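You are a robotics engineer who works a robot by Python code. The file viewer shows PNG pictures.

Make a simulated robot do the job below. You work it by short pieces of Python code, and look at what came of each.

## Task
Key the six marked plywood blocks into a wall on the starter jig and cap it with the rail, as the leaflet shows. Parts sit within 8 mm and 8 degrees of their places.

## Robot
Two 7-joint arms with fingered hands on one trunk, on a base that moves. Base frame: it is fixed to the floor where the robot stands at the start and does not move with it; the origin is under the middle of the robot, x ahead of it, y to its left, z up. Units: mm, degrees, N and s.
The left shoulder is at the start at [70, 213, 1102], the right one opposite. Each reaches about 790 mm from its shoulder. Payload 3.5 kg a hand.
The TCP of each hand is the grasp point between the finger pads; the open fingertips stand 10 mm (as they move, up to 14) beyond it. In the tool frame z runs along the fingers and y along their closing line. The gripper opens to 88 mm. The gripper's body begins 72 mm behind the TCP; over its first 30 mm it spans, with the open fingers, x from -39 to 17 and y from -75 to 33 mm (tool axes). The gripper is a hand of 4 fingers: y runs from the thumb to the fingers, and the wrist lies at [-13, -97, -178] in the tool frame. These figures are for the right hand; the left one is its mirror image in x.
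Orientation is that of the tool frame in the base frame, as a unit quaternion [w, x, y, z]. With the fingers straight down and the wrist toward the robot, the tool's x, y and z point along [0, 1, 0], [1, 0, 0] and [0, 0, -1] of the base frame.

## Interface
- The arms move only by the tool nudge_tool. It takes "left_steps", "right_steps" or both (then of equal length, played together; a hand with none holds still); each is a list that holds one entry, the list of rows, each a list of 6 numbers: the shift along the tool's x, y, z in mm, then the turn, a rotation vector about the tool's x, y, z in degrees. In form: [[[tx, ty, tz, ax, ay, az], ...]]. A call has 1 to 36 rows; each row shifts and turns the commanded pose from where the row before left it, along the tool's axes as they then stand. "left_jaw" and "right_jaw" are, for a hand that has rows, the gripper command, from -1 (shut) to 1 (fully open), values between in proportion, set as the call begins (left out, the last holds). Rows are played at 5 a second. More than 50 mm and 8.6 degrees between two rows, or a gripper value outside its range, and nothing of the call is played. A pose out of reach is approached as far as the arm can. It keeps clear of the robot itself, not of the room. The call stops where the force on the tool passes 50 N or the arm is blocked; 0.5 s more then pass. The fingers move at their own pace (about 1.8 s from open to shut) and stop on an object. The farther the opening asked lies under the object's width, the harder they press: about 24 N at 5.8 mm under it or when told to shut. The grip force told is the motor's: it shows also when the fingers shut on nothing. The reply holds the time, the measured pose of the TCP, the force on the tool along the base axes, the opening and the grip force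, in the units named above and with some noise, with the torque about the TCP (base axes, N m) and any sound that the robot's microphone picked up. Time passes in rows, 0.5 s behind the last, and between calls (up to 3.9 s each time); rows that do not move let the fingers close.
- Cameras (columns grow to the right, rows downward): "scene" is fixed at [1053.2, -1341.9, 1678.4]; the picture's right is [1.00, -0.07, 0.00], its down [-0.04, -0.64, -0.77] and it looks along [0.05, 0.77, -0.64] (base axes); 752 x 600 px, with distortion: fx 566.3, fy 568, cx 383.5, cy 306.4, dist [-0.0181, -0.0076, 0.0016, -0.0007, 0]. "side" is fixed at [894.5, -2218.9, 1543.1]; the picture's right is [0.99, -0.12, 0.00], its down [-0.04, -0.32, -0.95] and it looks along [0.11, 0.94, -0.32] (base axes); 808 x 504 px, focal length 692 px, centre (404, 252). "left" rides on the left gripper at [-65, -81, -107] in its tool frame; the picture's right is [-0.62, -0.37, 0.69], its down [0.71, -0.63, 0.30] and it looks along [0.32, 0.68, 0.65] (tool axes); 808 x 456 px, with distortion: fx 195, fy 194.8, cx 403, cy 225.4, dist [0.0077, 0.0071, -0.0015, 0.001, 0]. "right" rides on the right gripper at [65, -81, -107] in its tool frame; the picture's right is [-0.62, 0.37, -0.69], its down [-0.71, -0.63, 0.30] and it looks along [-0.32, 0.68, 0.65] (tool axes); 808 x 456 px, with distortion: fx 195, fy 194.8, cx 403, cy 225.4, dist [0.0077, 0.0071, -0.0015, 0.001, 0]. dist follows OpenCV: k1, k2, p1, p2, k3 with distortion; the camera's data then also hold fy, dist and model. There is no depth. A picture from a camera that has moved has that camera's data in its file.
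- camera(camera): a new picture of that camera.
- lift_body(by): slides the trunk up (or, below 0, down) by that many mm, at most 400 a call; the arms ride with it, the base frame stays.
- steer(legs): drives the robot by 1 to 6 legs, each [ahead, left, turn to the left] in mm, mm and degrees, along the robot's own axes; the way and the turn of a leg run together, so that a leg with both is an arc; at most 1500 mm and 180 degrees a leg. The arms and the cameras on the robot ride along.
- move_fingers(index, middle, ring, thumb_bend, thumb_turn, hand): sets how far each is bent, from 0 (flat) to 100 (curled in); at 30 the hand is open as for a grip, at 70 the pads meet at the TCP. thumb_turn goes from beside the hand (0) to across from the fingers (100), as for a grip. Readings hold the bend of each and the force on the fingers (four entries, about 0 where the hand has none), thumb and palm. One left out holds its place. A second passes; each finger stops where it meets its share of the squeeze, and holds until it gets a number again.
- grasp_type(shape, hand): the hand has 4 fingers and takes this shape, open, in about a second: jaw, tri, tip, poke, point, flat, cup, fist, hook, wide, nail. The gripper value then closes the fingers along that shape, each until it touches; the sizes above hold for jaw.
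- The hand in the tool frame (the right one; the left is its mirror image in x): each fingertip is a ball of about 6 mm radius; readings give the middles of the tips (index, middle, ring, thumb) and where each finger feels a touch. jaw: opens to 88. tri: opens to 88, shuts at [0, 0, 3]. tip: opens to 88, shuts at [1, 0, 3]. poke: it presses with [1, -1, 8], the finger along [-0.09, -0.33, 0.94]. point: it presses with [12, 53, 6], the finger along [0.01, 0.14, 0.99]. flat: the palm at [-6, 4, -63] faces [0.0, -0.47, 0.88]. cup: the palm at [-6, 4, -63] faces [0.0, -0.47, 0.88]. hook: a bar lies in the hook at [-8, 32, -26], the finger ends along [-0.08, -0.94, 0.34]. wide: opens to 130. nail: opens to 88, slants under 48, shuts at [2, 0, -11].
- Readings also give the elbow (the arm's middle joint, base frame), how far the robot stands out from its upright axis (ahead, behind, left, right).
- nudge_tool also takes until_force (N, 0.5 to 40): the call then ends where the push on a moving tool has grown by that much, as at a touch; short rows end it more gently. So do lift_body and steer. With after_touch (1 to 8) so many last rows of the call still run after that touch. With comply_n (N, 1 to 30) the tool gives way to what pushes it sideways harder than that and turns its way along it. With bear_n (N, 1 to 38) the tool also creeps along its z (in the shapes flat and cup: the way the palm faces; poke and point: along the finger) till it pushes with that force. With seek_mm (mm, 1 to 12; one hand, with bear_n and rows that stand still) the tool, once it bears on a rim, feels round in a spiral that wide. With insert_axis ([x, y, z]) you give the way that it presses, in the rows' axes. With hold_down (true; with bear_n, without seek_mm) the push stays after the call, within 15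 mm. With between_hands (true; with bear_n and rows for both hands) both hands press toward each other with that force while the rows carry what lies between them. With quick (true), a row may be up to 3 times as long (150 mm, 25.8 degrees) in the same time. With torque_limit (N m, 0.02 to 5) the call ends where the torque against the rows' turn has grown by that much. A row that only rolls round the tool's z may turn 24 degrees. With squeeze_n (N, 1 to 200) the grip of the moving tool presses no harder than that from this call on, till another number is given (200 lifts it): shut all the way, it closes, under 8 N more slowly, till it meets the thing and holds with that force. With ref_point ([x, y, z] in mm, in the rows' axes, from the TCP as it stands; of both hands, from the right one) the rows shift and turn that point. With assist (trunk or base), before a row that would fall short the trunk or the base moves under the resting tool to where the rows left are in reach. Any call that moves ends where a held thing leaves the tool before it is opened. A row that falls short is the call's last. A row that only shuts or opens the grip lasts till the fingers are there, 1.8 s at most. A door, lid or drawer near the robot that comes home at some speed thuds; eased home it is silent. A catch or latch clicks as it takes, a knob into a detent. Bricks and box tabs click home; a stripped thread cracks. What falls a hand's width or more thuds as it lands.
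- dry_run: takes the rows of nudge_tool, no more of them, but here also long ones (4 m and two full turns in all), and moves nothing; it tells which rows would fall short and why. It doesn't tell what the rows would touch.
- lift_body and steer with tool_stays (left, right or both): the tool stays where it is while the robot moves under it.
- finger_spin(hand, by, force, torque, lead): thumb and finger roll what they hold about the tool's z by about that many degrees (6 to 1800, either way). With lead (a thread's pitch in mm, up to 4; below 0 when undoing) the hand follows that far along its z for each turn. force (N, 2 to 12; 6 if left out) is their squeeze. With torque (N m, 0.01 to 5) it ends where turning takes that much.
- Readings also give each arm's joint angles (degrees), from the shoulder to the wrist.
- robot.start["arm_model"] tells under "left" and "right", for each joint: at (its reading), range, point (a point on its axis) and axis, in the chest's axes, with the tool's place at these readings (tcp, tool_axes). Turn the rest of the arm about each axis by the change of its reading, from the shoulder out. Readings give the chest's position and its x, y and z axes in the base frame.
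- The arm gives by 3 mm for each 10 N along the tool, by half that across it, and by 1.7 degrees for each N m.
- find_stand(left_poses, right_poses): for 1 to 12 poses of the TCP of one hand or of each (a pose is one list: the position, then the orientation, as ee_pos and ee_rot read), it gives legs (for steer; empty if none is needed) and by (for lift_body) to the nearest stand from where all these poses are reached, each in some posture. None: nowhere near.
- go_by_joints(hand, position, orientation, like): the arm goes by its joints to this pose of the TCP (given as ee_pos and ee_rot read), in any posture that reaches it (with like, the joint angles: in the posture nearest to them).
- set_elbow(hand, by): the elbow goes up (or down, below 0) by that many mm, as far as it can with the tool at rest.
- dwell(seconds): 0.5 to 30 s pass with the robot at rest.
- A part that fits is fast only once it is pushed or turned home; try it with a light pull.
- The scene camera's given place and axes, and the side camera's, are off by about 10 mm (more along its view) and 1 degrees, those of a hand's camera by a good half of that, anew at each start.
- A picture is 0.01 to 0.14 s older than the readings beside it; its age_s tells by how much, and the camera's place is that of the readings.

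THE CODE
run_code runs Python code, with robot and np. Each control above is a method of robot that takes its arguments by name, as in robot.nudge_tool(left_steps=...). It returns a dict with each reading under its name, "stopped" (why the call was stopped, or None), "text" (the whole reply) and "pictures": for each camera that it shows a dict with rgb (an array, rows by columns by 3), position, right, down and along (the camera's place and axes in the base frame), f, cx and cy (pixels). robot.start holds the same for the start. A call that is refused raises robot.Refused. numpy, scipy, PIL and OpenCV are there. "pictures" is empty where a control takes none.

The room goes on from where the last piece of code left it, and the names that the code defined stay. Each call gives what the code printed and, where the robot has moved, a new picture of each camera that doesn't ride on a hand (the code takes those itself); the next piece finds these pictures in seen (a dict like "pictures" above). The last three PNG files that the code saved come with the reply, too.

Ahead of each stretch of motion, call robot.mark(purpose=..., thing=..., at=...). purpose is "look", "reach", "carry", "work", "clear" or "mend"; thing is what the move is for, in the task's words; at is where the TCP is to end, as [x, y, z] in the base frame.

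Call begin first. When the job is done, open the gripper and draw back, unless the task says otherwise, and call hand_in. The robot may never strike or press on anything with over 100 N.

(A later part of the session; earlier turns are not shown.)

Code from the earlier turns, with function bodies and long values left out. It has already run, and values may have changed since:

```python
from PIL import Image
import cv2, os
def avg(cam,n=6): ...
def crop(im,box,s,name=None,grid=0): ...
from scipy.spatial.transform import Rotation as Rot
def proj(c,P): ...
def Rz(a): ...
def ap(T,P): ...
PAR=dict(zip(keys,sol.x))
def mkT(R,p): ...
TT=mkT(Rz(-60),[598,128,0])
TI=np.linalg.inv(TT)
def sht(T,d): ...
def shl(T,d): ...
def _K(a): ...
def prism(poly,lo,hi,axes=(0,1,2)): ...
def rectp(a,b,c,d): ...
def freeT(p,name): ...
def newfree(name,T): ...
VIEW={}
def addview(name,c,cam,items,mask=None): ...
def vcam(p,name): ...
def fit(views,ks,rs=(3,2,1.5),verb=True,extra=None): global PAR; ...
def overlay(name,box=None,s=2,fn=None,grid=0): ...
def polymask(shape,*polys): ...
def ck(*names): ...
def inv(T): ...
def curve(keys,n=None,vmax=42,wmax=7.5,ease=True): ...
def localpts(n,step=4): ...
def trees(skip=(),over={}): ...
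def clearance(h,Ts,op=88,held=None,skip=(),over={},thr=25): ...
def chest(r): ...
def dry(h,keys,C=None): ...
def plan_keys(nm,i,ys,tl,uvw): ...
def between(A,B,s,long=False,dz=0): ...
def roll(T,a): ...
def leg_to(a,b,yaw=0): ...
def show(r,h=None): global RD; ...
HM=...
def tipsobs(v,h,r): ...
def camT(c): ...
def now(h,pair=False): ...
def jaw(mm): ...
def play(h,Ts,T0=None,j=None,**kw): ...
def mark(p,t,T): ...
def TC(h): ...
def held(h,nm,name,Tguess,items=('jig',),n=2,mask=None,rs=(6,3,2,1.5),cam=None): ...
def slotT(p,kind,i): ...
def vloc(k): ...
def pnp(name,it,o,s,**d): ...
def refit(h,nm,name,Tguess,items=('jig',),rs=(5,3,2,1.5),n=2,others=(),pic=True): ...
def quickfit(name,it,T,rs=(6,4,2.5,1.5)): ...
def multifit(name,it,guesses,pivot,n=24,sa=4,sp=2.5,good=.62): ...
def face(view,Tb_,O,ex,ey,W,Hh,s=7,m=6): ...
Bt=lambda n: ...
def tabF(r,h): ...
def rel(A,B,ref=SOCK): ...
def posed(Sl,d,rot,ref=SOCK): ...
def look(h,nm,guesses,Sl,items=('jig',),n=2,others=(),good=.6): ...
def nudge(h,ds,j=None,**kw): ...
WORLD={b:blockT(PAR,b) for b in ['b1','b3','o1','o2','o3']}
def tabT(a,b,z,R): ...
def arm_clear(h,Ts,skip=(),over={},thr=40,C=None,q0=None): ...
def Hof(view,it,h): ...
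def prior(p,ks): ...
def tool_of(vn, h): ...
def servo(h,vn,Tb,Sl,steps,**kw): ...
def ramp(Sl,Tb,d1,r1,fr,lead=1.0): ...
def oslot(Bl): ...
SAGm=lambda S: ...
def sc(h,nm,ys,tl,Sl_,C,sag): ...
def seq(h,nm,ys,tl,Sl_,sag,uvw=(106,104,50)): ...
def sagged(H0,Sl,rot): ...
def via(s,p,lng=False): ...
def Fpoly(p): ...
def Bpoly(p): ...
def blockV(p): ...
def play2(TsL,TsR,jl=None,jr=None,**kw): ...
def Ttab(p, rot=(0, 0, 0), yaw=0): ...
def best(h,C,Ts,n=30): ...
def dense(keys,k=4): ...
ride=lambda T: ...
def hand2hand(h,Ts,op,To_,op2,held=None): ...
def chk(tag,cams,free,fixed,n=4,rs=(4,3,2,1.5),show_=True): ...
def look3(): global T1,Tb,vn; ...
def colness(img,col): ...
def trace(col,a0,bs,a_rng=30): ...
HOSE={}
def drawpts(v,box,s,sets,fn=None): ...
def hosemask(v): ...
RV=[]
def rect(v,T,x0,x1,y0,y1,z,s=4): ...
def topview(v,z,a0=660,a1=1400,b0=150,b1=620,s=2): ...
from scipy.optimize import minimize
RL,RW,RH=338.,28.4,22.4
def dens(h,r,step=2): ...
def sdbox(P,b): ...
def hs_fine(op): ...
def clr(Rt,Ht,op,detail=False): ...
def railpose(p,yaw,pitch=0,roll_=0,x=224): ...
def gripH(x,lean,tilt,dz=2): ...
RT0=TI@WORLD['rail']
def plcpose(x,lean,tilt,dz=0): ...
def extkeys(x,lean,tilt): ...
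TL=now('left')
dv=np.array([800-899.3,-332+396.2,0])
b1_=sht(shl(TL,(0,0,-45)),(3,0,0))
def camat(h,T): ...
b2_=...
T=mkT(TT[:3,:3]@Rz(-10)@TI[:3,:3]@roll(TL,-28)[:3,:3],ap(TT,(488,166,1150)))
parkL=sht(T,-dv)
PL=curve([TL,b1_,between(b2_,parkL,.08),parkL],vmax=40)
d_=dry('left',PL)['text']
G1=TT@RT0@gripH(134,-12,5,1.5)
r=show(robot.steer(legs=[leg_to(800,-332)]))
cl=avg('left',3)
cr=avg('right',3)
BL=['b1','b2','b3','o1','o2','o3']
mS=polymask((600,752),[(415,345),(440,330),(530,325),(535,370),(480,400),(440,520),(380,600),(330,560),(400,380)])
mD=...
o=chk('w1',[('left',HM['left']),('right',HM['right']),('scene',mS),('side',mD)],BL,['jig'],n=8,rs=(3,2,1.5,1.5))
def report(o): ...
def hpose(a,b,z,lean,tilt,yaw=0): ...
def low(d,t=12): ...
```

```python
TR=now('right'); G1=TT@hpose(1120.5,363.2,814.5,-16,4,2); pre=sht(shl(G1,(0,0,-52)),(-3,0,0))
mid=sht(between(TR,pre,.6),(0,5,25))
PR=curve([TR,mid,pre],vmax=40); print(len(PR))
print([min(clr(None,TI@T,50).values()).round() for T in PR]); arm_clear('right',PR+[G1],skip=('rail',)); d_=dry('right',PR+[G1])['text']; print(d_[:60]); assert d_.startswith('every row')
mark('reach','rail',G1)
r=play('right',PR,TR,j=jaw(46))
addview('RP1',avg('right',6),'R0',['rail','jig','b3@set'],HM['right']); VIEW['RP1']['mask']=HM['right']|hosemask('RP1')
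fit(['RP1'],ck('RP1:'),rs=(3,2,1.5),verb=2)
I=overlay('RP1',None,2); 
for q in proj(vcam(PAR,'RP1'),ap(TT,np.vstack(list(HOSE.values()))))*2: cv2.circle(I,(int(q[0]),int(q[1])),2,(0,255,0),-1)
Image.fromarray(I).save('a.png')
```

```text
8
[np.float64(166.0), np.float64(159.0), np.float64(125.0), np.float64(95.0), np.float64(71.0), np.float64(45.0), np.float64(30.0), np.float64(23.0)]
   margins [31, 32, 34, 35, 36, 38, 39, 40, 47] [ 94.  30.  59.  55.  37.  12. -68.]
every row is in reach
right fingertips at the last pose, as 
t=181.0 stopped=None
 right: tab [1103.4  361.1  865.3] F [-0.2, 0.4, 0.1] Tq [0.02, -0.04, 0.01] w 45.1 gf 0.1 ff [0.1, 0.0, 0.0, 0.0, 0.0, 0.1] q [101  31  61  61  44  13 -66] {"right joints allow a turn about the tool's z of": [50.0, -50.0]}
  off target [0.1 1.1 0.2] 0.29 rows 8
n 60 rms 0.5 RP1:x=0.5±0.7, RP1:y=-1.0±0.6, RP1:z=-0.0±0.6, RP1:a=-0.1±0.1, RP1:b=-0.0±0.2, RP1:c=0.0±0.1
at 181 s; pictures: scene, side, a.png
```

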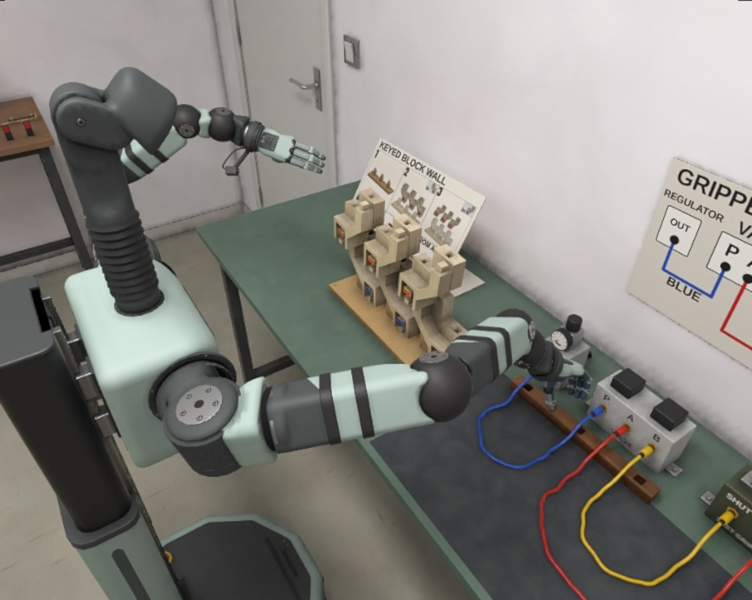

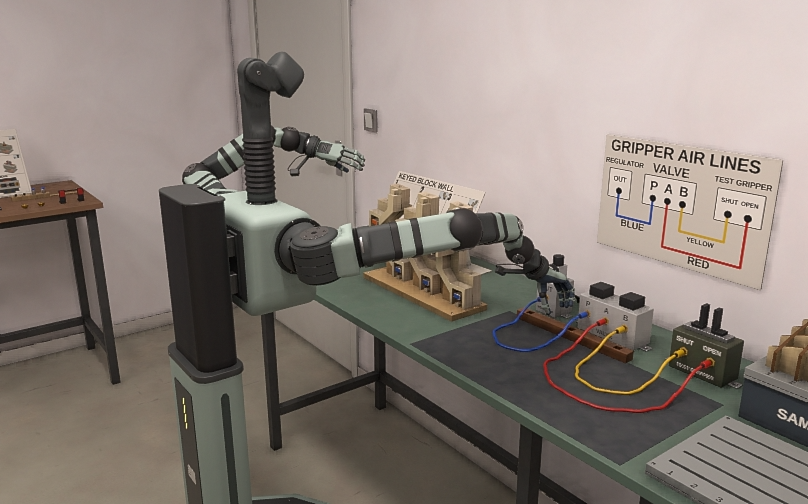

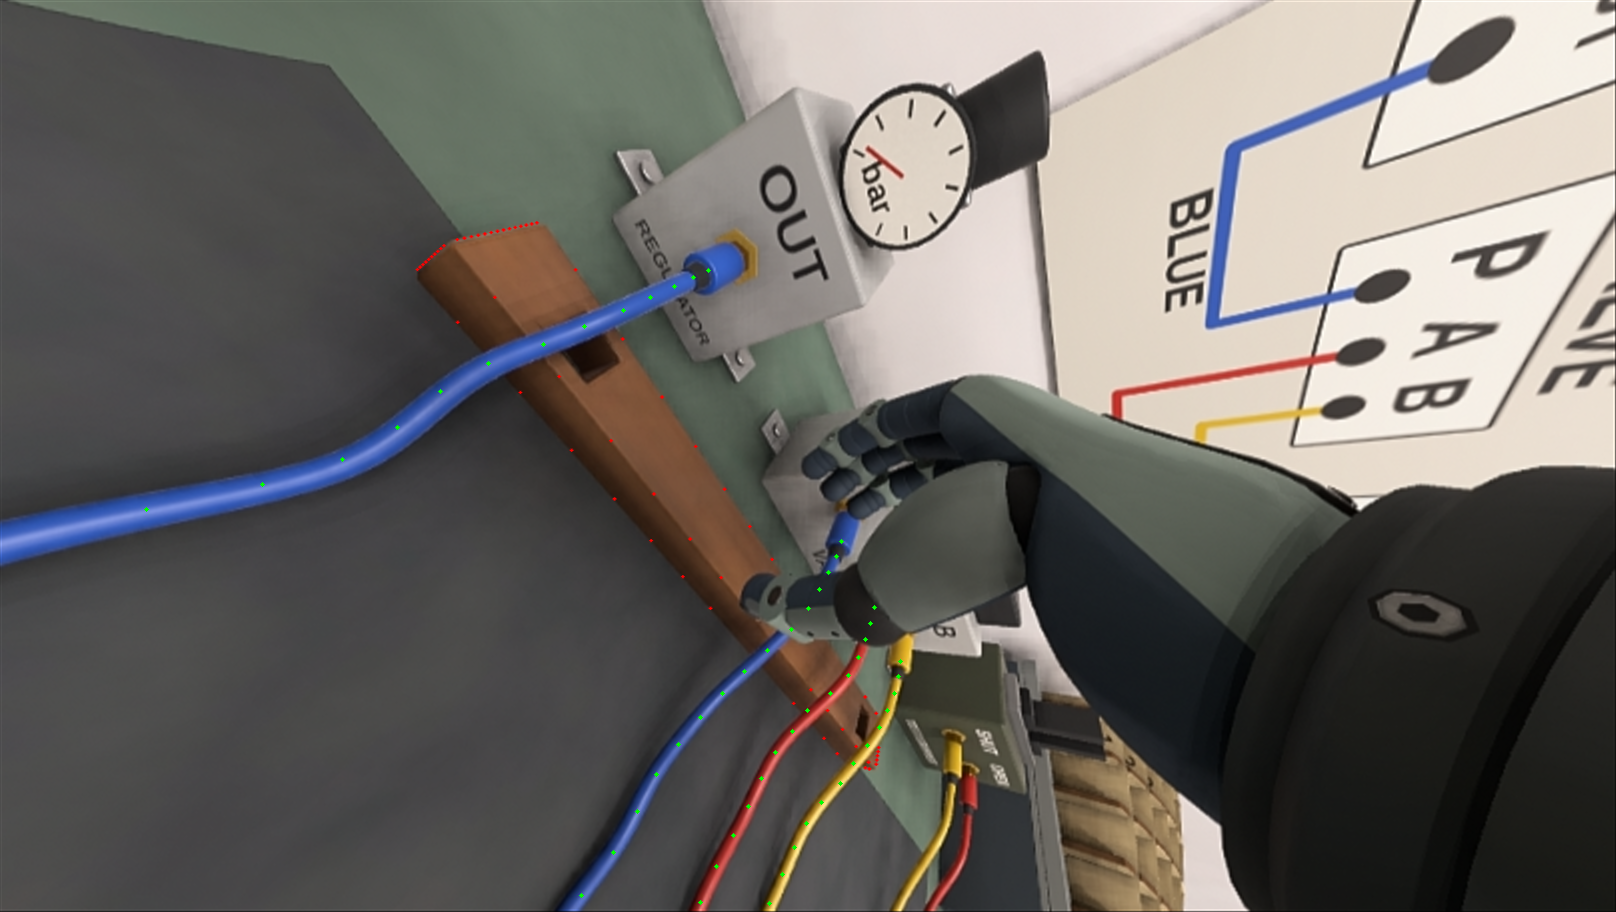

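```python
T0=tool_of('RP1','right')
r=play('right',[between(T0,G1,s) for s in(.35,.7,.92,1)],T0)
print(ap(TI,now('right')[:3,3]), r['right_fingertips'] if 'right_fingertips' in r else '')
Image.fromarray(np.hstack([crop(avg('scene',3),(520,340,660,460),5),crop(avg('side',3),(520,250,660,370),5)])).save('a.png')
```

```text
t=182.1 stopped=None
 right: tab [1122.2  362.2  814.3] F [0.1, -0.6, -1.1] Tq [-0.01, 0.01, -0.01] w 45.1 gf 0.1 ff [0.1, 0.0, 0.0, 0.1, 0.0, 0.1] q [ 95  31  58  57  36  13 -67] {"right joints allow a turn about the tool's z of": [70.0, -50.0]}
  off target [ 0.5 -1.2 -0.6] 0.27 rows 4
[1121.   362.   813.9] [[4.8, 28.8, 2.5], [-9.0, 29.3, 3.6], [-22.8, 29.7, 0.1], [0.1, -28.1, 2.6]]
at 182 s; pictures: scene, side, a.png
```

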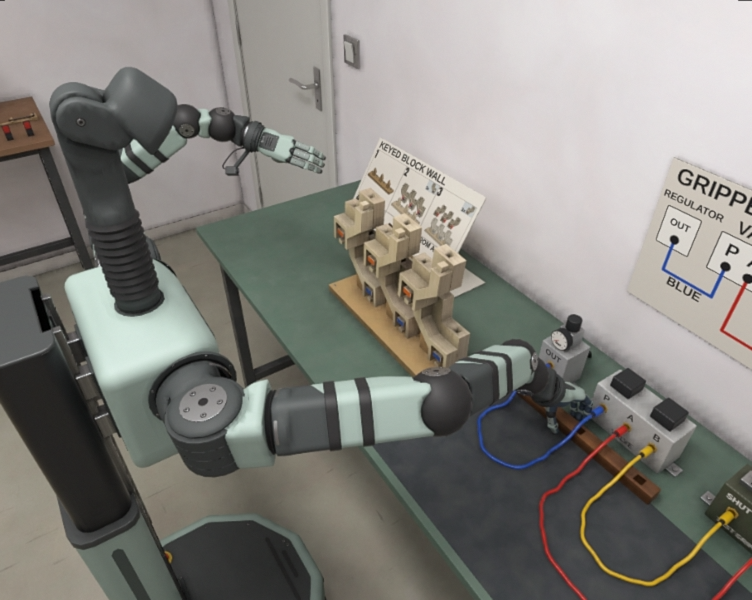

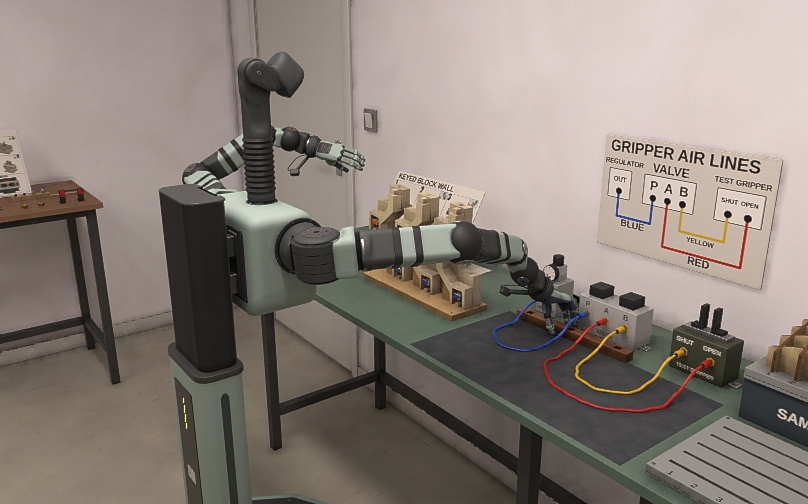

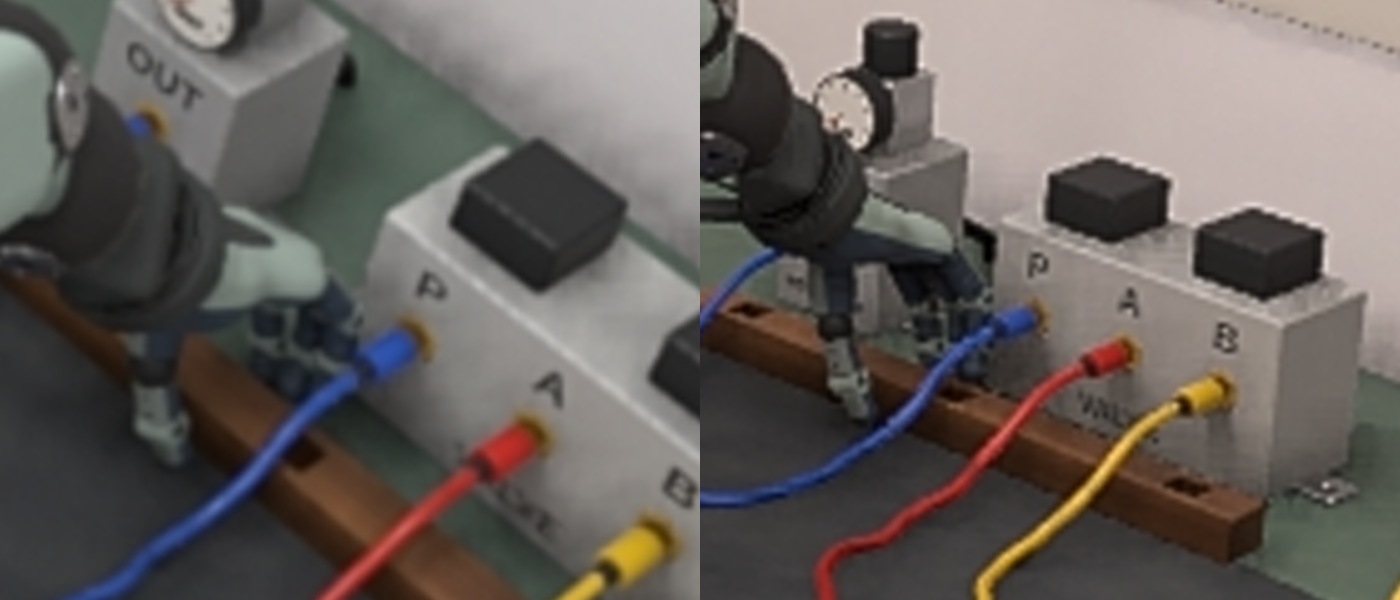

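```python
r=nudge('right',[(0,0,0)],j=-1,squeeze_n=8)
T0=now('right'); E1=TT@hpose(1029.5,365,815.3,16,4,.5)
ss=[.05,.16,.3,.45,.6,.74,.86,.95,1]
mark('carry','rail',E1)
r=play('right',[between(T0,E1,s) for s in ss],T0)
def railfit(tag,guess,cams,fixed=('jig','b3@set'),n=4,rs=(8,5,3,2,1.5),hm=True):
    it='rail@'+tag; newfree(it,guess); vs=[]; kk=ck(it+'.')
    for cam,mask in cams:
        nn=tag+cam[:2]; addview(nn,avg(cam,n),{'left':'L0','right':'R0','scene':'S0','side':'D0'}[cam],[it]+list(fixed),mask); vs.append(nn)
        if hm: VIEW[nn]['mask']=hosemask(nn) if mask is None else (mask|hosemask(nn))
        if cam in('left','right'): kk+=ck(nn+':')
    fit(vs,kk,rs=rs,verb=False); T=freeT(PAR,it); Tt=TI@T
    print('rail ends',ap(Tt,[0,RW/2,RH/2]),ap(Tt,[RL,RW/2,RH/2]),'rot',np.degrees(Rot.from_matrix(Tt[:3,:3]).as_rotvec()),'TCP in rail',ap(inv(T),tool_of(tag+'ri','right')[:3,3]) if tag+'ri' in vs else '')
    return T
g=TT@railpose((1029.5,365,813.2),.5,0,0,135.5)
Tr=railfit('s1',g,[('right',HM['right'])])
overlay('s1ri',None,1.5,'a.png')
```

```text
t=183.7 stopped=None
 right: tab [1122.   362.   814.2] F [0.1, -0.2, 0.5] Tq [-0.02, 0.02, 0.05] w 24.4 gf 7.7 ff [3.4, 2.1, 1.9, 0.1, 7.5, 0.1] q [ 95  31  58  57  36  13 -67] {'left_mean force': [-0.07, -0.03, 0.16], 'right_mean force': [-0.04, -0.07, 0.33], 'right_touch': [[5.0, 13.2, 3.8], [-8.8, 12.8, 3.7], [-24.0, 13.1, 0.1], [0.0, -15.4, 3.7]], "right joints allow a turn about the tool's z of": [70.0, -50.0]}
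  F,T table (array([ 0. , -0.1,  0.3]), array([-27.3,  -7.3,  50. ]))
t=186.0 stopped=None
 right: tab [1030.1  365.8  815.5] F [-0.4, 0.5, -1.1] Tq [-0.02, 0.0, -0.02] w 23.4 gf 8.3 ff [3.9, 2.1, 0.9, 0.1, 6.9, 0.1] q [ 88  34  73  55  30  -3 -57] {'right_touch': [[5.0, 13.9, 2.9], [-9.0, 11.9, 2.6], [-23.0, 12.1, 0.1], [0.3, -16.8, 2.6]], "right joints allow a turn about the tool's z of": [50.0, -40.0]}
  off target [ 0.8  0.9 -0.3] 0.06 rows 9
rail ends [897.5 369.1 817.6] [1234.9  364.6  798.8] rot [-0.5  3.2 -0.7] TCP in rail [132.8  12.8  16. ]
at 186 s; pictures: scene, side, a.png
```

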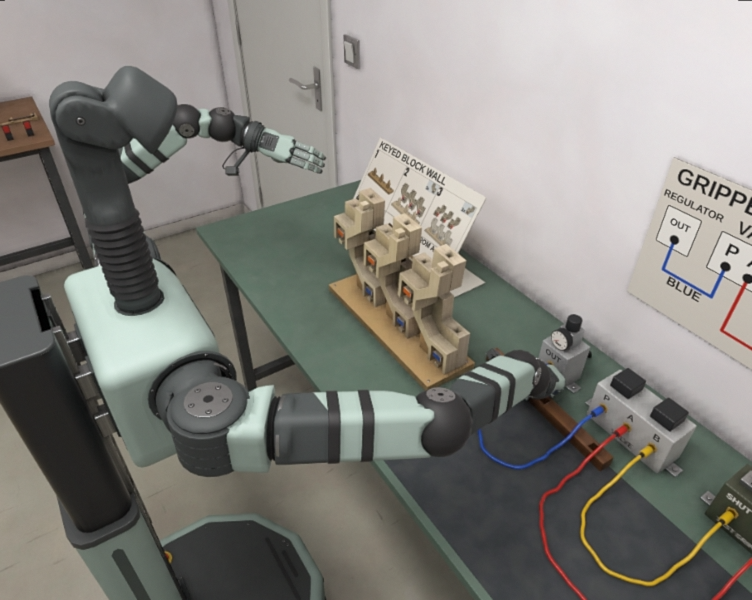

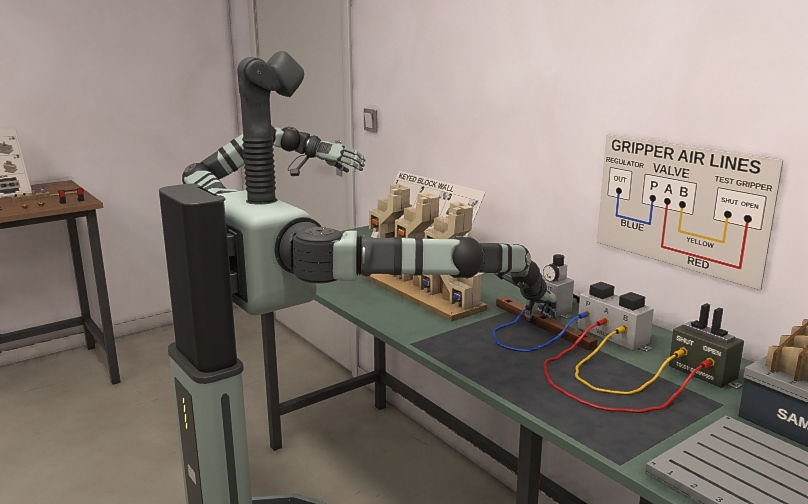

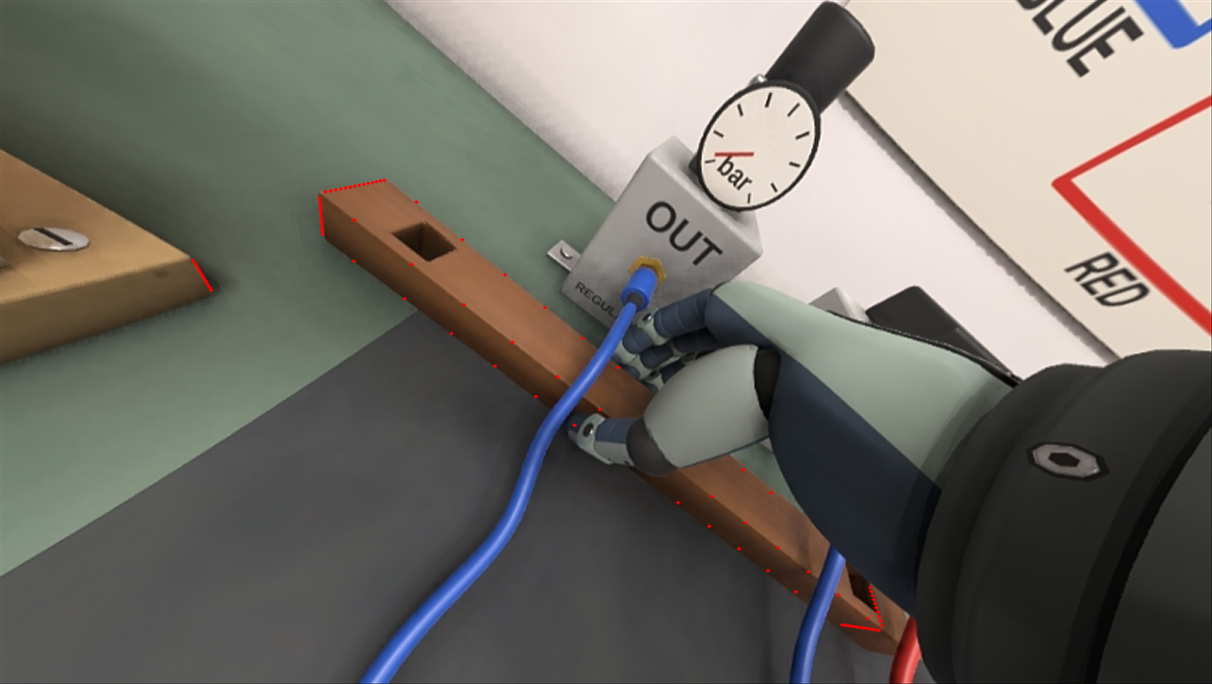

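```python
PAR.update(hx=34.,hpt=135.,hw=17.,hd=16.5,hy=14.2)
NS=8
def railV(p):
    L,W,Hh=p['rL'],p['rW'],p['rH']; V=[prism(rectp(0,L,0,W),0,Hh)]
    for y,z in((0,0),(W,0),(0,Hh),(W,Hh)): V.append(np.array([[x,y,z] for x in np.linspace(0,L,NS+1)]))
    for i in range(3):
        c=p['hx']+i*p['hpt']; V.append(prism(rectp(c-p['hw']/2,c+p['hw']/2,p['hy']-p['hd']/2,p['hy']+p['hd']/2),0,Hh))
    return np.vstack(V)
RE=[(1,2),(3,0),(5,6),(7,4),(0,4),(1,5),(2,6),(3,7)]+[(8+k*(NS+1)+i,8+k*(NS+1)+i+1) for k in range(4) for i in range(NS)]
o_=8+4*(NS+1)
for i in range(3): RE+=[(o_+8*i+q+j,o_+8*i+q+(j+1)%4) for q in(0,4) for j in range(4)]
newfree('rail@s1',TT@railpose((1029.5,365,815),0,-1,0,133))
for k in 'xyzabc': PAR['s1ri:'+k]=0
mSa=polymask((600,752),[(150,380),(440,370),(520,345),(565,370),(560,395),(520,405),(440,470),(150,490)])
addview('s1sc',avg('scene',6),'S0',['rail@s1'],mSa); VIEW['s1sc']['mask']=mSa|hosemask('s1sc')
mDa=polymask((504,808),[(300,220),(530,235),(560,290),(555,315),(535,325),(520,300),(300,290)])
addview('s1si',avg('side',6),'D0',['rail@s1'],mDa); VIEW['s1si']['mask']=mDa|hosemask('s1si')
fit(['s1ri','s1sc','s1si'],ck('rail@s1.','s1ri:'),rs=(4,3,2,1.5))
fit(RV+['RP1','s1ri','s1sc','s1si'],ck('rail@s1.','s1ri:','RP1:')+['rx','ry','ra','rL','rW','rH','hx','hpt','hw','hd','hy'],rs=(2,1.5,1.5))
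Tr=freeT(PAR,'rail@s1'); Tt=TI@Tr; print(ap(Tt,[0,RW/2,RH/2]),ap(Tt,[RL,RW/2,RH/2]),np.degrees(Rot.from_matrix(Tt[:3,:3]).as_rotvec()),ap(inv(Tr),tool_of('s1ri','right')[:3,3]))
overlay('s1ri',(180,80,640,456),3,'a.png'); overlay('RP1',(190,90,470,400),4,'b.png')
```

```text
n 427 rms 0.46 rail@s1.x=-3.1±0.4, rail@s1.y=1.7±1.1, rail@s1.z=-1.2±0.7, rail@s1.a=-1.0±0.3, rail@s1.b=0.3±0.4, rail@s1.c=-2.9±0.2
n 3308 rms 0.48 rail@s1.x=-3.2±0.4, rail@s1.y=1.7±1.1, rail@s1.z=-1.8±0.7, rail@s1.a=-1.1±0.3, rail@s1.b=-0.2±0.4, rail@s1.c=-3.2±0.2, rx=1388.1±0.4, ry=-554.0±0.5, ra=-57.9±0.1, rL=337.4±0.7, rW=28.7±0.2, rH=23.2±0.2, hx=34.3±0.3, hpt=134.6±0.4, hw=17.7±0.3, hd=16.7±0.4, hy=14.1±0.2
[893.8 372.5 812.4] [1231.2  353.8  812.7] [-0.3 -0.  -3.2] [136.8  15.2  13.5]
at 186 s; pictures: a.png, b.png
```

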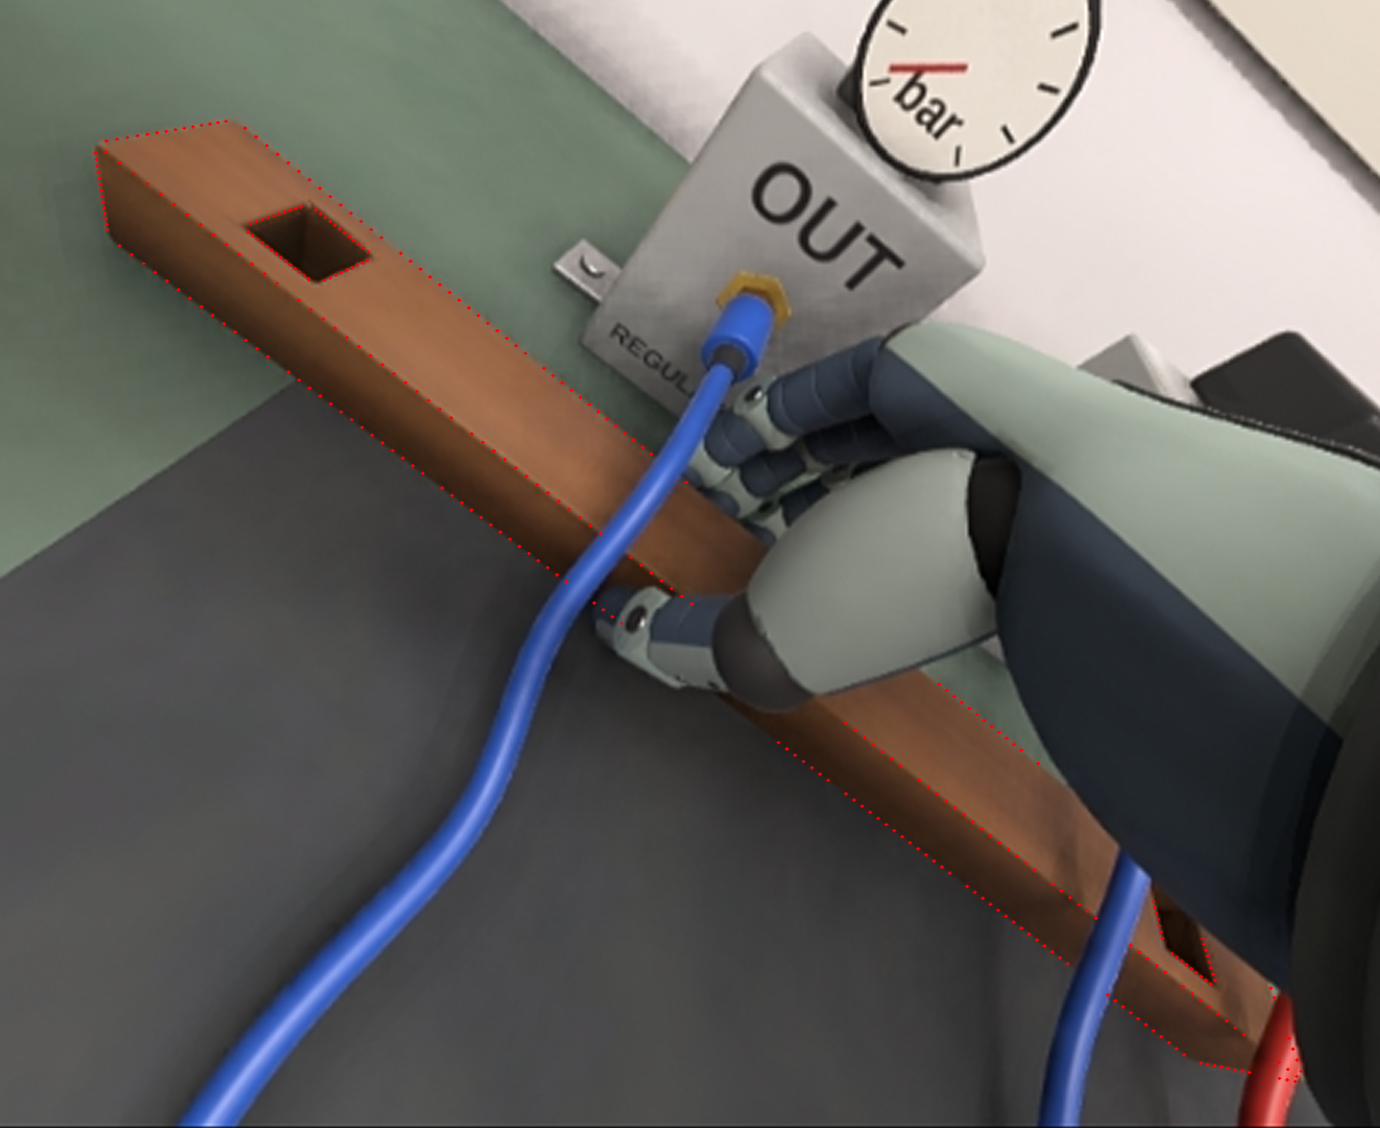

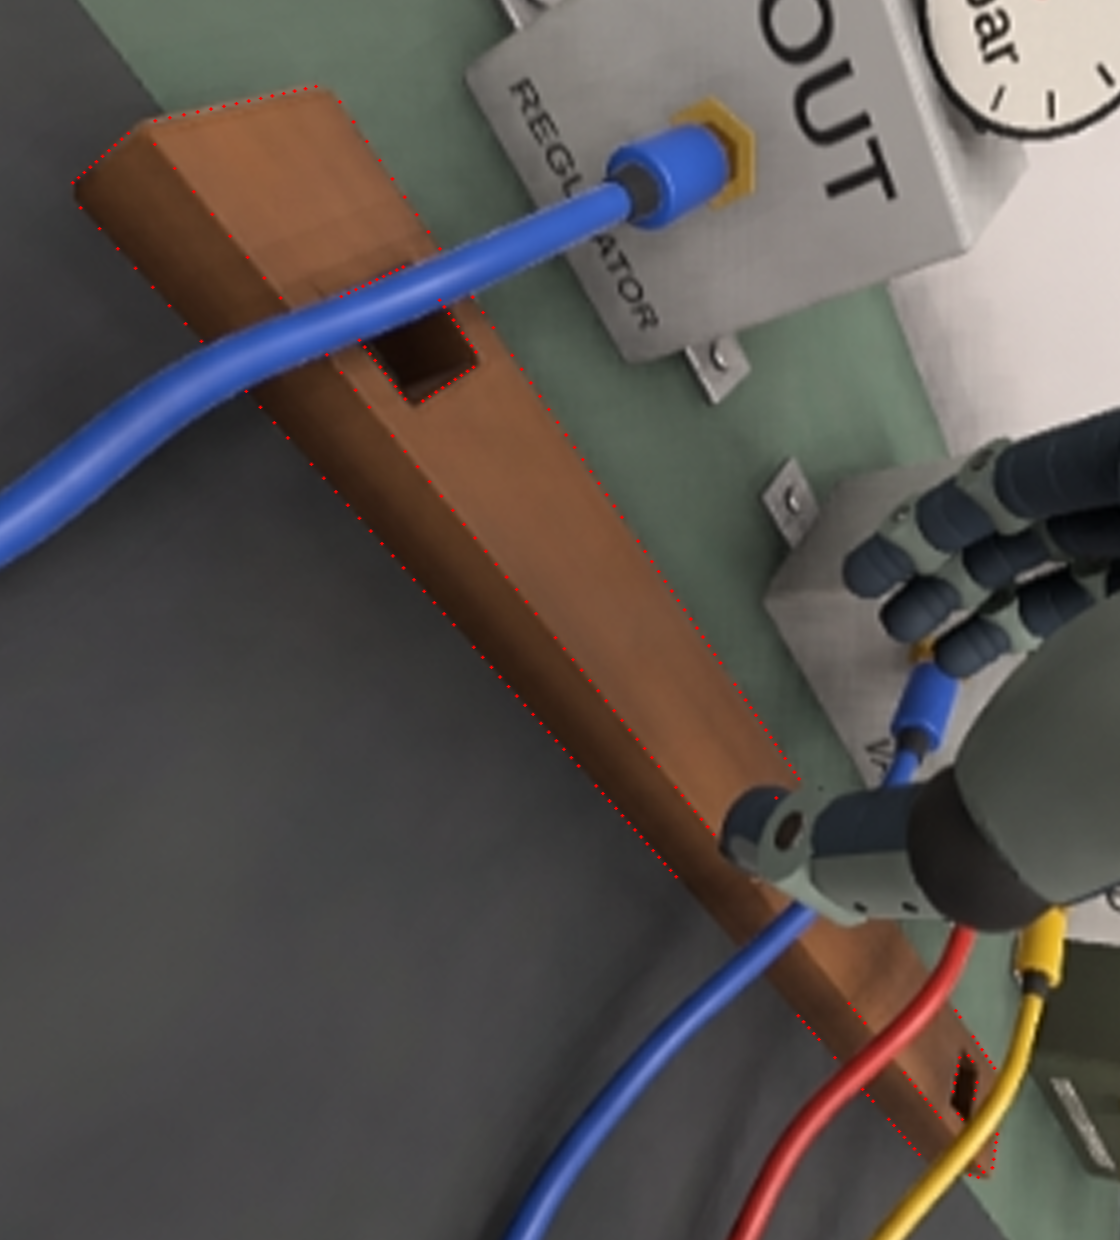

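```python
RL,RW,RH=337.6,28.7,22.8; PAR['rL'],PAR['rW'],PAR['rH']=RL,RW,RH
RP=np.array([[x,y,z] for x in np.linspace(0,RL,60) for y in(0,RW) for z in(0,RH)])
T0=now('right'); G2=TT@hpose(1115.5,360.6,815,-8,5,0)
P=[T0]+[between(T0,G2,s) for s in(.08,.25,.47,.68,.86,.96,1)]
print([low(clr(None,TI@T,46),6) for T in P])
mark('reach','rail',G2)
r=play('right',P,T0,j=jaw(46))
Tr=railfit('s2',Tr,[('right',HM['right']),('side',mDa)],rs=(4,3,2,1.5))
overlay('s2ri',None,1.5,'a.png')
```

```text
[{'hand-OUT': 4.5, 'hand-table': 2.1}, {'hand-table': 2.6}, {'hand-table': 2.4}, {'hand-table': 2.3}, {'hand-table': 2.2}, {'hand-table': 2.1}, {'hand-table': 2.0}, {'hand-P': 3.6, 'hand-table': 2.0}]
t=189.0 stopped=None
 right: tab [1115.7  359.5  814.6] F [1.0, -0.2, -1.0] Tq [0.02, 0.0, -0.01] w 46.0 gf 0.0 ff [0.0, 0.0, 0.0, 0.1, 0.1, 0.0] q [ 94  34  61  58  35  10 -65] {"right joints allow a turn about the tool's z of": [50.0, -50.0]}
  off target [-0.7 -0.4  0.8] 0.14 rows 8
rail ends [892.6 370.6 814.7] [1229.8  354.3  812.8] rot [-0.2  0.3 -2.8] TCP in rail [222.6  14.7  13.6]
at 189 s; pictures: scene, side, a.png
```

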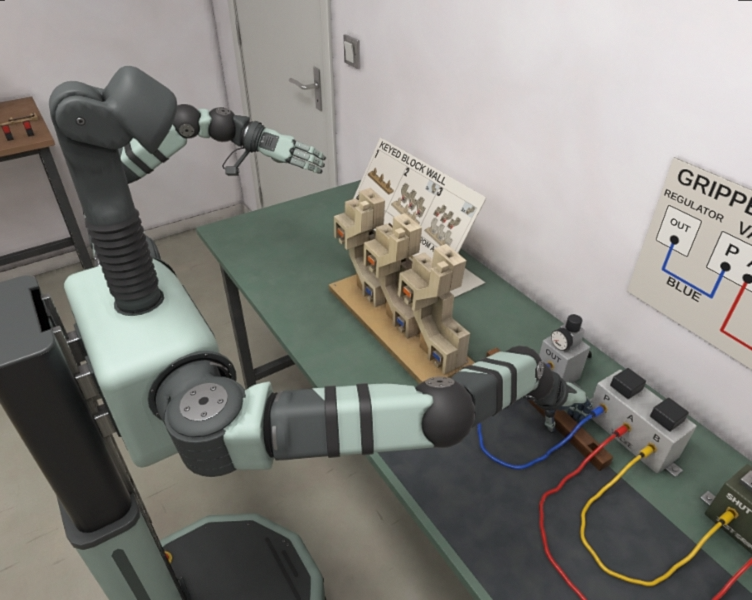

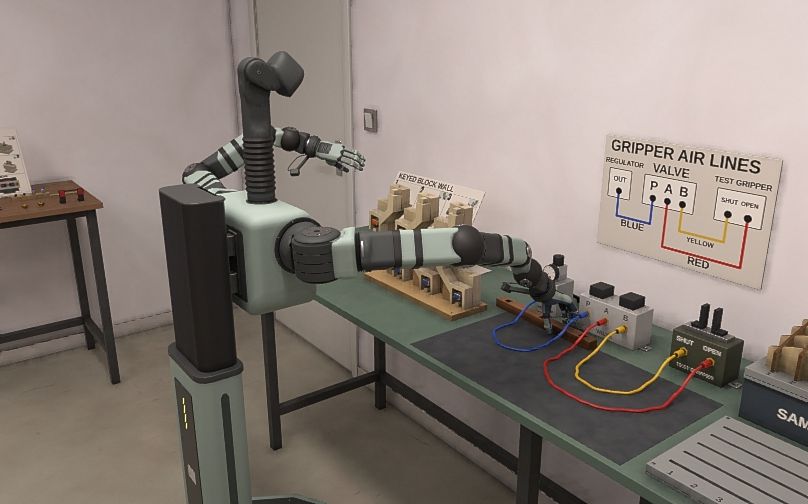

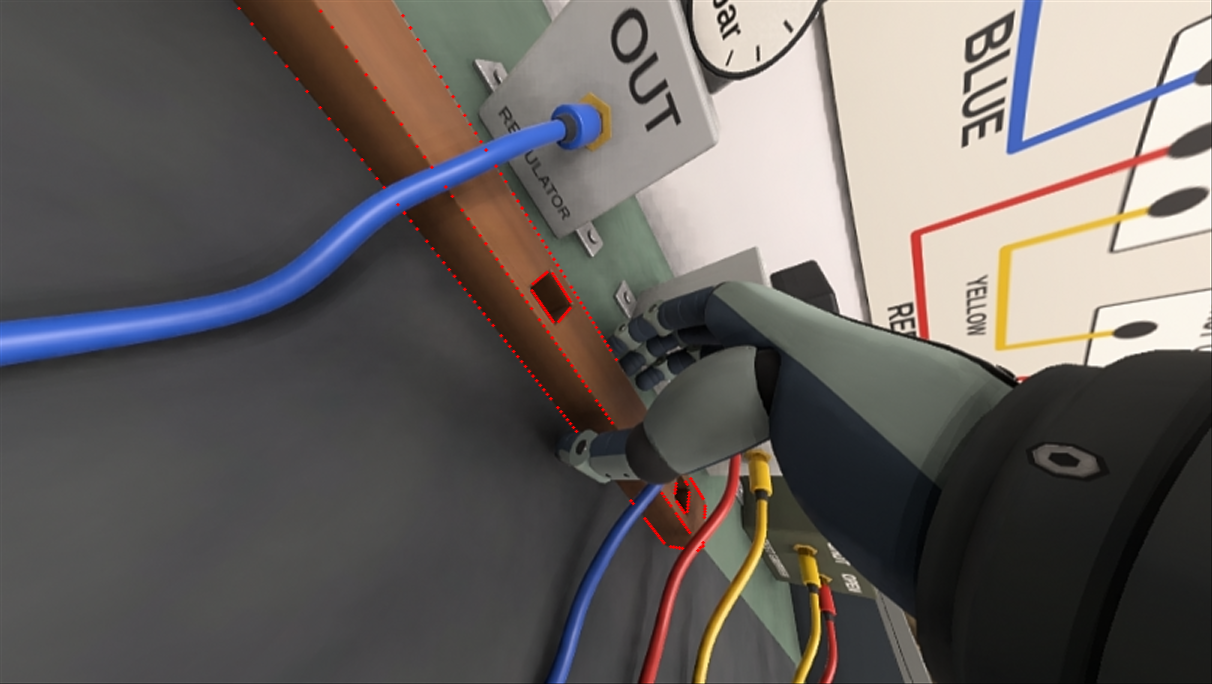

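```python
r=nudge('right',[(0,0,0)],j=-1,squeeze_n=8)
T0=now('right'); E2=TT@hpose(1040,369,816,13,5,0); M2=sht(between(T0,E2,.3),(0,3,0))
P=curve([T0,M2,E2],n=8)
print([low(clr(railpose(np.r_[ap(TI,T[:3,3])[:2],813.5],-3.5,0,0,223),TI@T,27),6) for T in P])
mark('carry','rail',E2)
r=play('right',P,T0)
r=nudge('right',[(0,0,0)],j=-1,squeeze_n=200)
if r['right_finger forces'][4]<20: r=show(robot.dwell(seconds=.5),'right')
g=TT@railpose((1040,368.5,813.5),-4,0,0,223)
Tr=railfit('s3',g,[('right',HM['right']),('side',mDa),('scene',mSa)],rs=(6,4,3,2,1.5))
overlay('s3ri',None,1.5,'a.png')
```

```text
t=190.7 stopped=None
 right: tab [1115.4  359.1  814.1] F [-0.3, -0.4, 0.3] Tq [-0.01, 0.02, 0.05] w 24.5 gf 7.9 ff [3.9, 1.8, 2.3, 0.0, 8.3, 0.0] q [ 94  34  61  58  35   9 -65] {'left_mean force': [0.05, 0.3, 0.16], 'right_mean force': [0.29, -0.08, 0.34], 'right_touch': [[5.6, 13.0, 2.5], [-9.7, 12.6, 2.1], [-22.9, 10.9, -0.1], [-0.2, -17.3, 3.8]], "right joints allow a turn about the tool's z of": [50.0, -50.0]}
  F,T table (array([0.2, 0.2, 0.3]), array([-22.3,   1.3,  50. ]))
[{'hand-table': 3.1, 'rail-P': 1.2, 'rail-table': 0.1}, {'hand-table': 3.2, 'rail-P': 2.4, 'rail-table': 0.1}, {'hand-table': 3.3, 'rail-table': 0.1}, {'hand-table': 3.4, 'rail-table': 0.1}, {'hand-table': 3.6, 'rail-table': 0.1}, {'hand-table': 3.7, 'rail-table': 0.1}, {'hand-table': 3.8, 'rail-table': 0.1}, {'hand-table': 3.9, 'rail-table': 0.1}]
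t=192.7 stopped=None
 right: tab [1041.8  368.8  815.9] F [0.0, 1.2, -0.4] Tq [-0.03, -0.04, 0.0] w 25.0 gf 8.2 ff [4.2, 1.6, 2.2, 0.2, 8.0, 0.0] q [ 89  34  71  56  30   0 -57] {'right_touch': [[5.6, 13.2, 3.2], [-7.8, 12.4, 3.0], [-23.1, 9.5, 0.3], [0.3, -17.2, 2.0]], "right joints allow a turn about the tool's z of": [50.0, -40.0]}
  off target [ 0.7  0.8 -1.5] 0.33 rows 8
t=193.4 stopped=None
 right: tab [1042.   368.7  816. ] F [0.2, 0.4, -0.1] Tq [-0.05, 0.0, 0.02] w 20.4 gf 23.9 ff [11.8, 5.7, 3.9, 0.1, 21.6, 0.1] q [ 89  34  71  56  30   0 -57] {'left_mean force': [-0.17, -0.1, 0.25], 'right_mean force': [-0.17, 0.08, 0.2], 'right_touch': [[5.8, 12.8, 3.1], [-8.5, 12.4, 3.4], [-22.2, 10.0, 0.1], [0.3, -16.3, 1.7]], "right joints allow a turn about the tool's z of": [50.0, -40.0]}
  F,T table (array([-0.2, -0.1,  0.2]), array([-25. , -43.3,  20. ]))
rail ends [818.5 392.8 812.4] [1154.   355.6  812.8] rot [-0.4 -0.  -6.3] TCP in rail [223.   15.5  13.9]
at 193 s; pictures: scene, side, a.png
```

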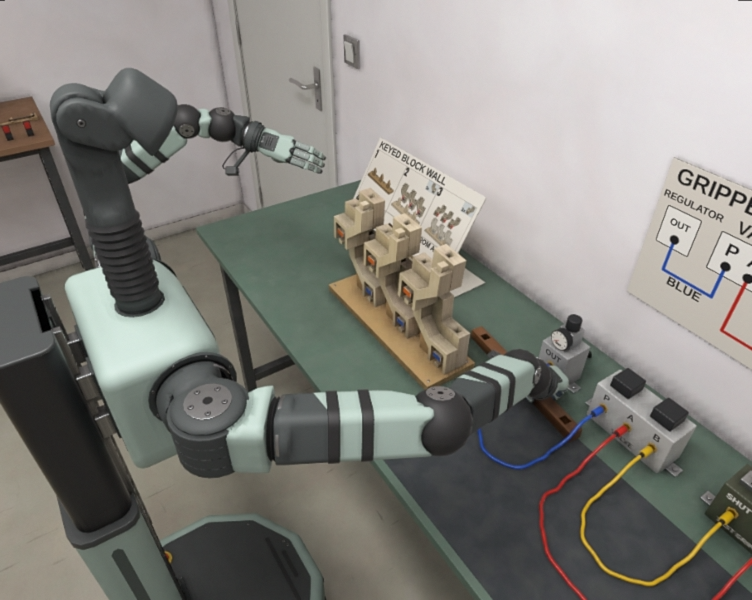

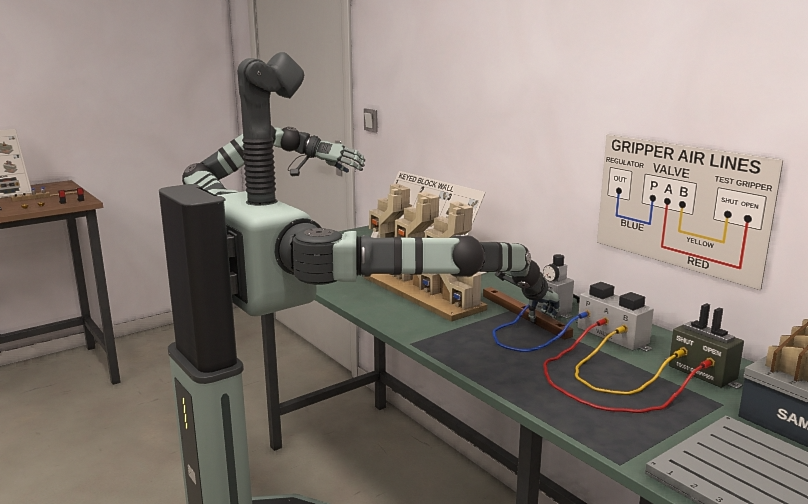

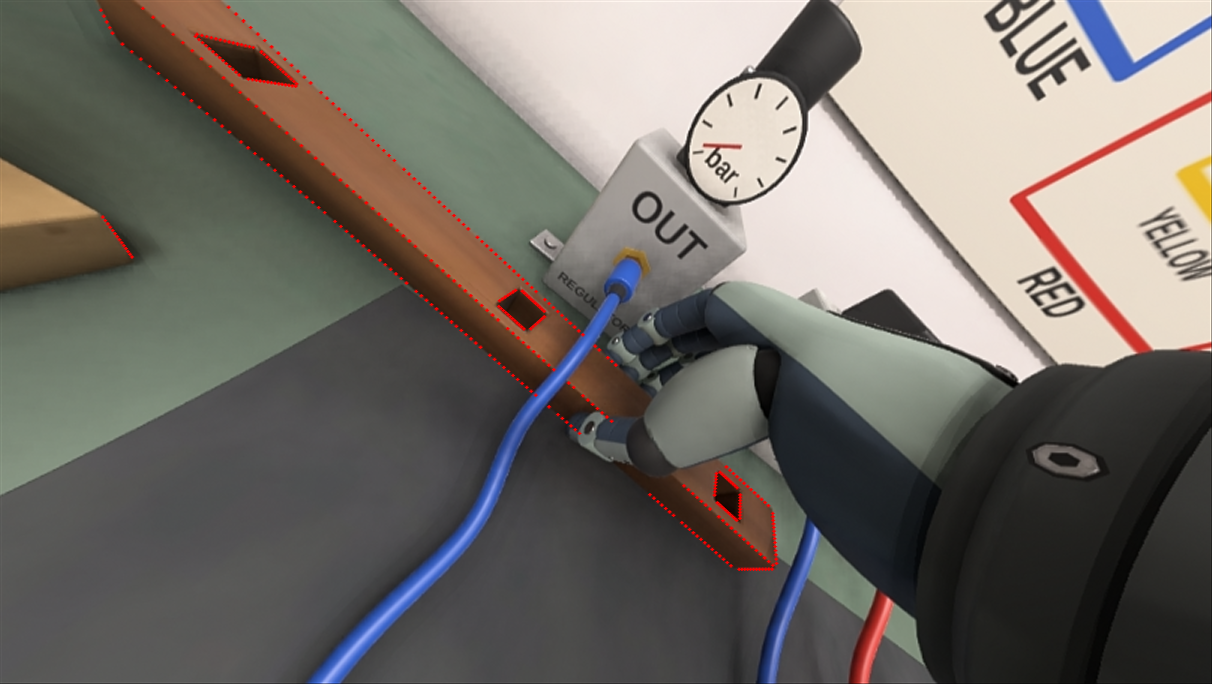

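```python
T0=tool_of('s3ri','right'); Hr=inv(T0)@Tr; Gr=inv(Hr); x=223.
print(ap(TI,Tr[:3,3]), low(clr(TI@Tr,TI@T0,27)))
def worst(p,yaw,pt):
    Rt=railpose(p,yaw,pt,0,x); Ht=Rt@Gr; d=clr(Rt,Ht,27); d.pop('rail-table'); d['hand-table']+=4
    # left end drooping to the table, and lagging by 2 degrees
    pt2=np.degrees(np.arcsin(np.clip((p[2]-RH/2-802)/x,0,1)))
    for y2,p2 in((yaw+2,pt2),(yaw-1.5,pt2)):
        for k,v in clr(railpose(p,y2,max(p2,pt),0,x),None,27).items():
            if k!='rail-table': d[k]=min(d[k],v)
    return d
WP=[]
for yaw,zf,pt in((-11,815,0),(-17,816,0),(-23,817,0),(-29,819,.5),(-35,821,1),(-39,823,1.5)):
    def f(p):
        v=np.array(list(worst([p[0],p[1],zf],yaw,pt).values())); return np.log(np.exp(-np.clip(v,-50,7)).sum())+1e-4*((p[1]-(372+yaw*.5))**2)
    p0=np.array([1036.-yaw*.1,372+yaw*.5]); so=minimize(f,p0,method='Nelder-Mead',options=dict(maxfev=70,xatol=.2,fatol=.01,initial_simplex=p0+np.array([[0,0],[3,0],[0,4]])))
    WP.append(([so.x[0],so.x[1],zf],yaw,pt)); print(yaw,so.x.round(1),zf,low(worst(*WP[-1]),9))
```

```text
[816.9 378.5 801.1] {'hand-table': 2.9, 'rail-P': 5.5, 'rail-table': -1.1}
-11 [1032.5  366.5] 815 {'hand-OUT': 7.6, 'rail-P': 8.4}
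-17 [1034.6  370.1] 816 {'hand-OUT': 7.1, 'rail-P': 7.0}
-23 [1037.   376.4] 817 {'hand-OUT': 5.6, 'rail-P': 5.5, 'rail-reg': 7.0}
-29 [1037.3  357.7] 819 {'hand-OUT': 4.9, 'rail-OUT': 7.8, 'rail-P': 5.0}
-35 [1040.   354.6] 821 {'hand-OUT': 5.1, 'rail-OUT': 6.4, 'rail-P': 5.0, 'rail-reg': 7.4}
-39 [1041.9  348.3] 823 {'hand-OUT': 7.0, 'rail-OUT': 3.6, 'rail-P': 7.0, 'rail-reg': 4.4, 'rail-tab1': 5.5}
at 193 s; pictures: none, as the robot has not moved
```

```python
W1=[([1034,367.5,814.5],-10,0),([1034.2,366,816],-17,0),([1035.4,361.5,817.5],-23,.2),([1037.3,357.5,819],-29,.6),([1040.5,353.5,821.5],-35,1.3)]
for w in W1: print(w,low(worst(*w),8))
keys=[T0]+[TT@railpose(p,y,pt,0,x)@Gr for p,y,pt in W1]
P=curve(keys,vmax=5,wmax=3); print(len(P)); arm_clear('right',P,skip=('rail',)); d_=dry('right',P)['text']; assert d_.startswith('every row')
mark('carry','rail',P[-1])
r=play('right',P,T0,until_force=8)
Tr=railfit('s4',now('right')@Hr,[('right',HM['right'])],rs=(8,6,4,3,2,1.5))
overlay('s4ri',None,1.5,'a.png'); print(low(clr(TI@Tr,TI@tool_of('s4ri','right'),27)))
```

```text
([1034, 367.5, 814.5], -10, 0) {'rail-P': 7.2}
([1034.2, 366, 816], -17, 0) {'hand-OUT': 6.7, 'rail-P': 6.2}
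([1035.4, 361.5, 817.5], -23, 0.2) {'hand-OUT': 5.3, 'rail-P': 4.4}
([1037.3, 357.5, 819], -29, 0.6) {'hand-OUT': 4.9, 'rail-OUT': 7.7, 'rail-P': 4.9}
([1040.5, 353.5, 821.5], -35, 1.3) {'hand-OUT': 5.8, 'rail-OUT': 5.7, 'rail-P': 4.3, 'rail-reg': 7.8}
12
   margins [54, 53, 52, 51, 49, 48, 46, 44, 42, 39, 37, 37] [ 90.  31.  75.  65.  47.  27. -27.]
t=196.3 stopped=None
 right: tab [1041.3  354.6  825.9] F [0.4, -0.6, -1.3] Tq [-0.04, 0.01, 0.03] w 20.1 gf 23.9 ff [12.3, 5.8, 3.5, 0.1, 21.9, 0.0] q [ 90  32  77  66  48  28 -29] {'right_touch': [[3.7, 13.1, 3.8], [-9.1, 11.3, 3.2], [-21.5, 9.7, -0.2], [0.6, -16.7, 2.6]], "right joints allow a turn about the tool's z of": [30.0, -90.0]}
  off target [-0.1 -0.1  1.1] 0.34 rows 12
rail ends [862.6 487.9 812.2] [1131.6  284.4  827.5] rot [ -0.5  -2.6 -37.1] TCP in rail [223.2  15.5  14.2]
{'hand-OUT': 6.0, 'rail-OUT': 5.8, 'rail-P': 8.3, 'rail-table': -1.3, 'rail-reg': 6.9, 'rail-tab1': 9.6}
at 196 s; pictures: scene, side, a.png
```

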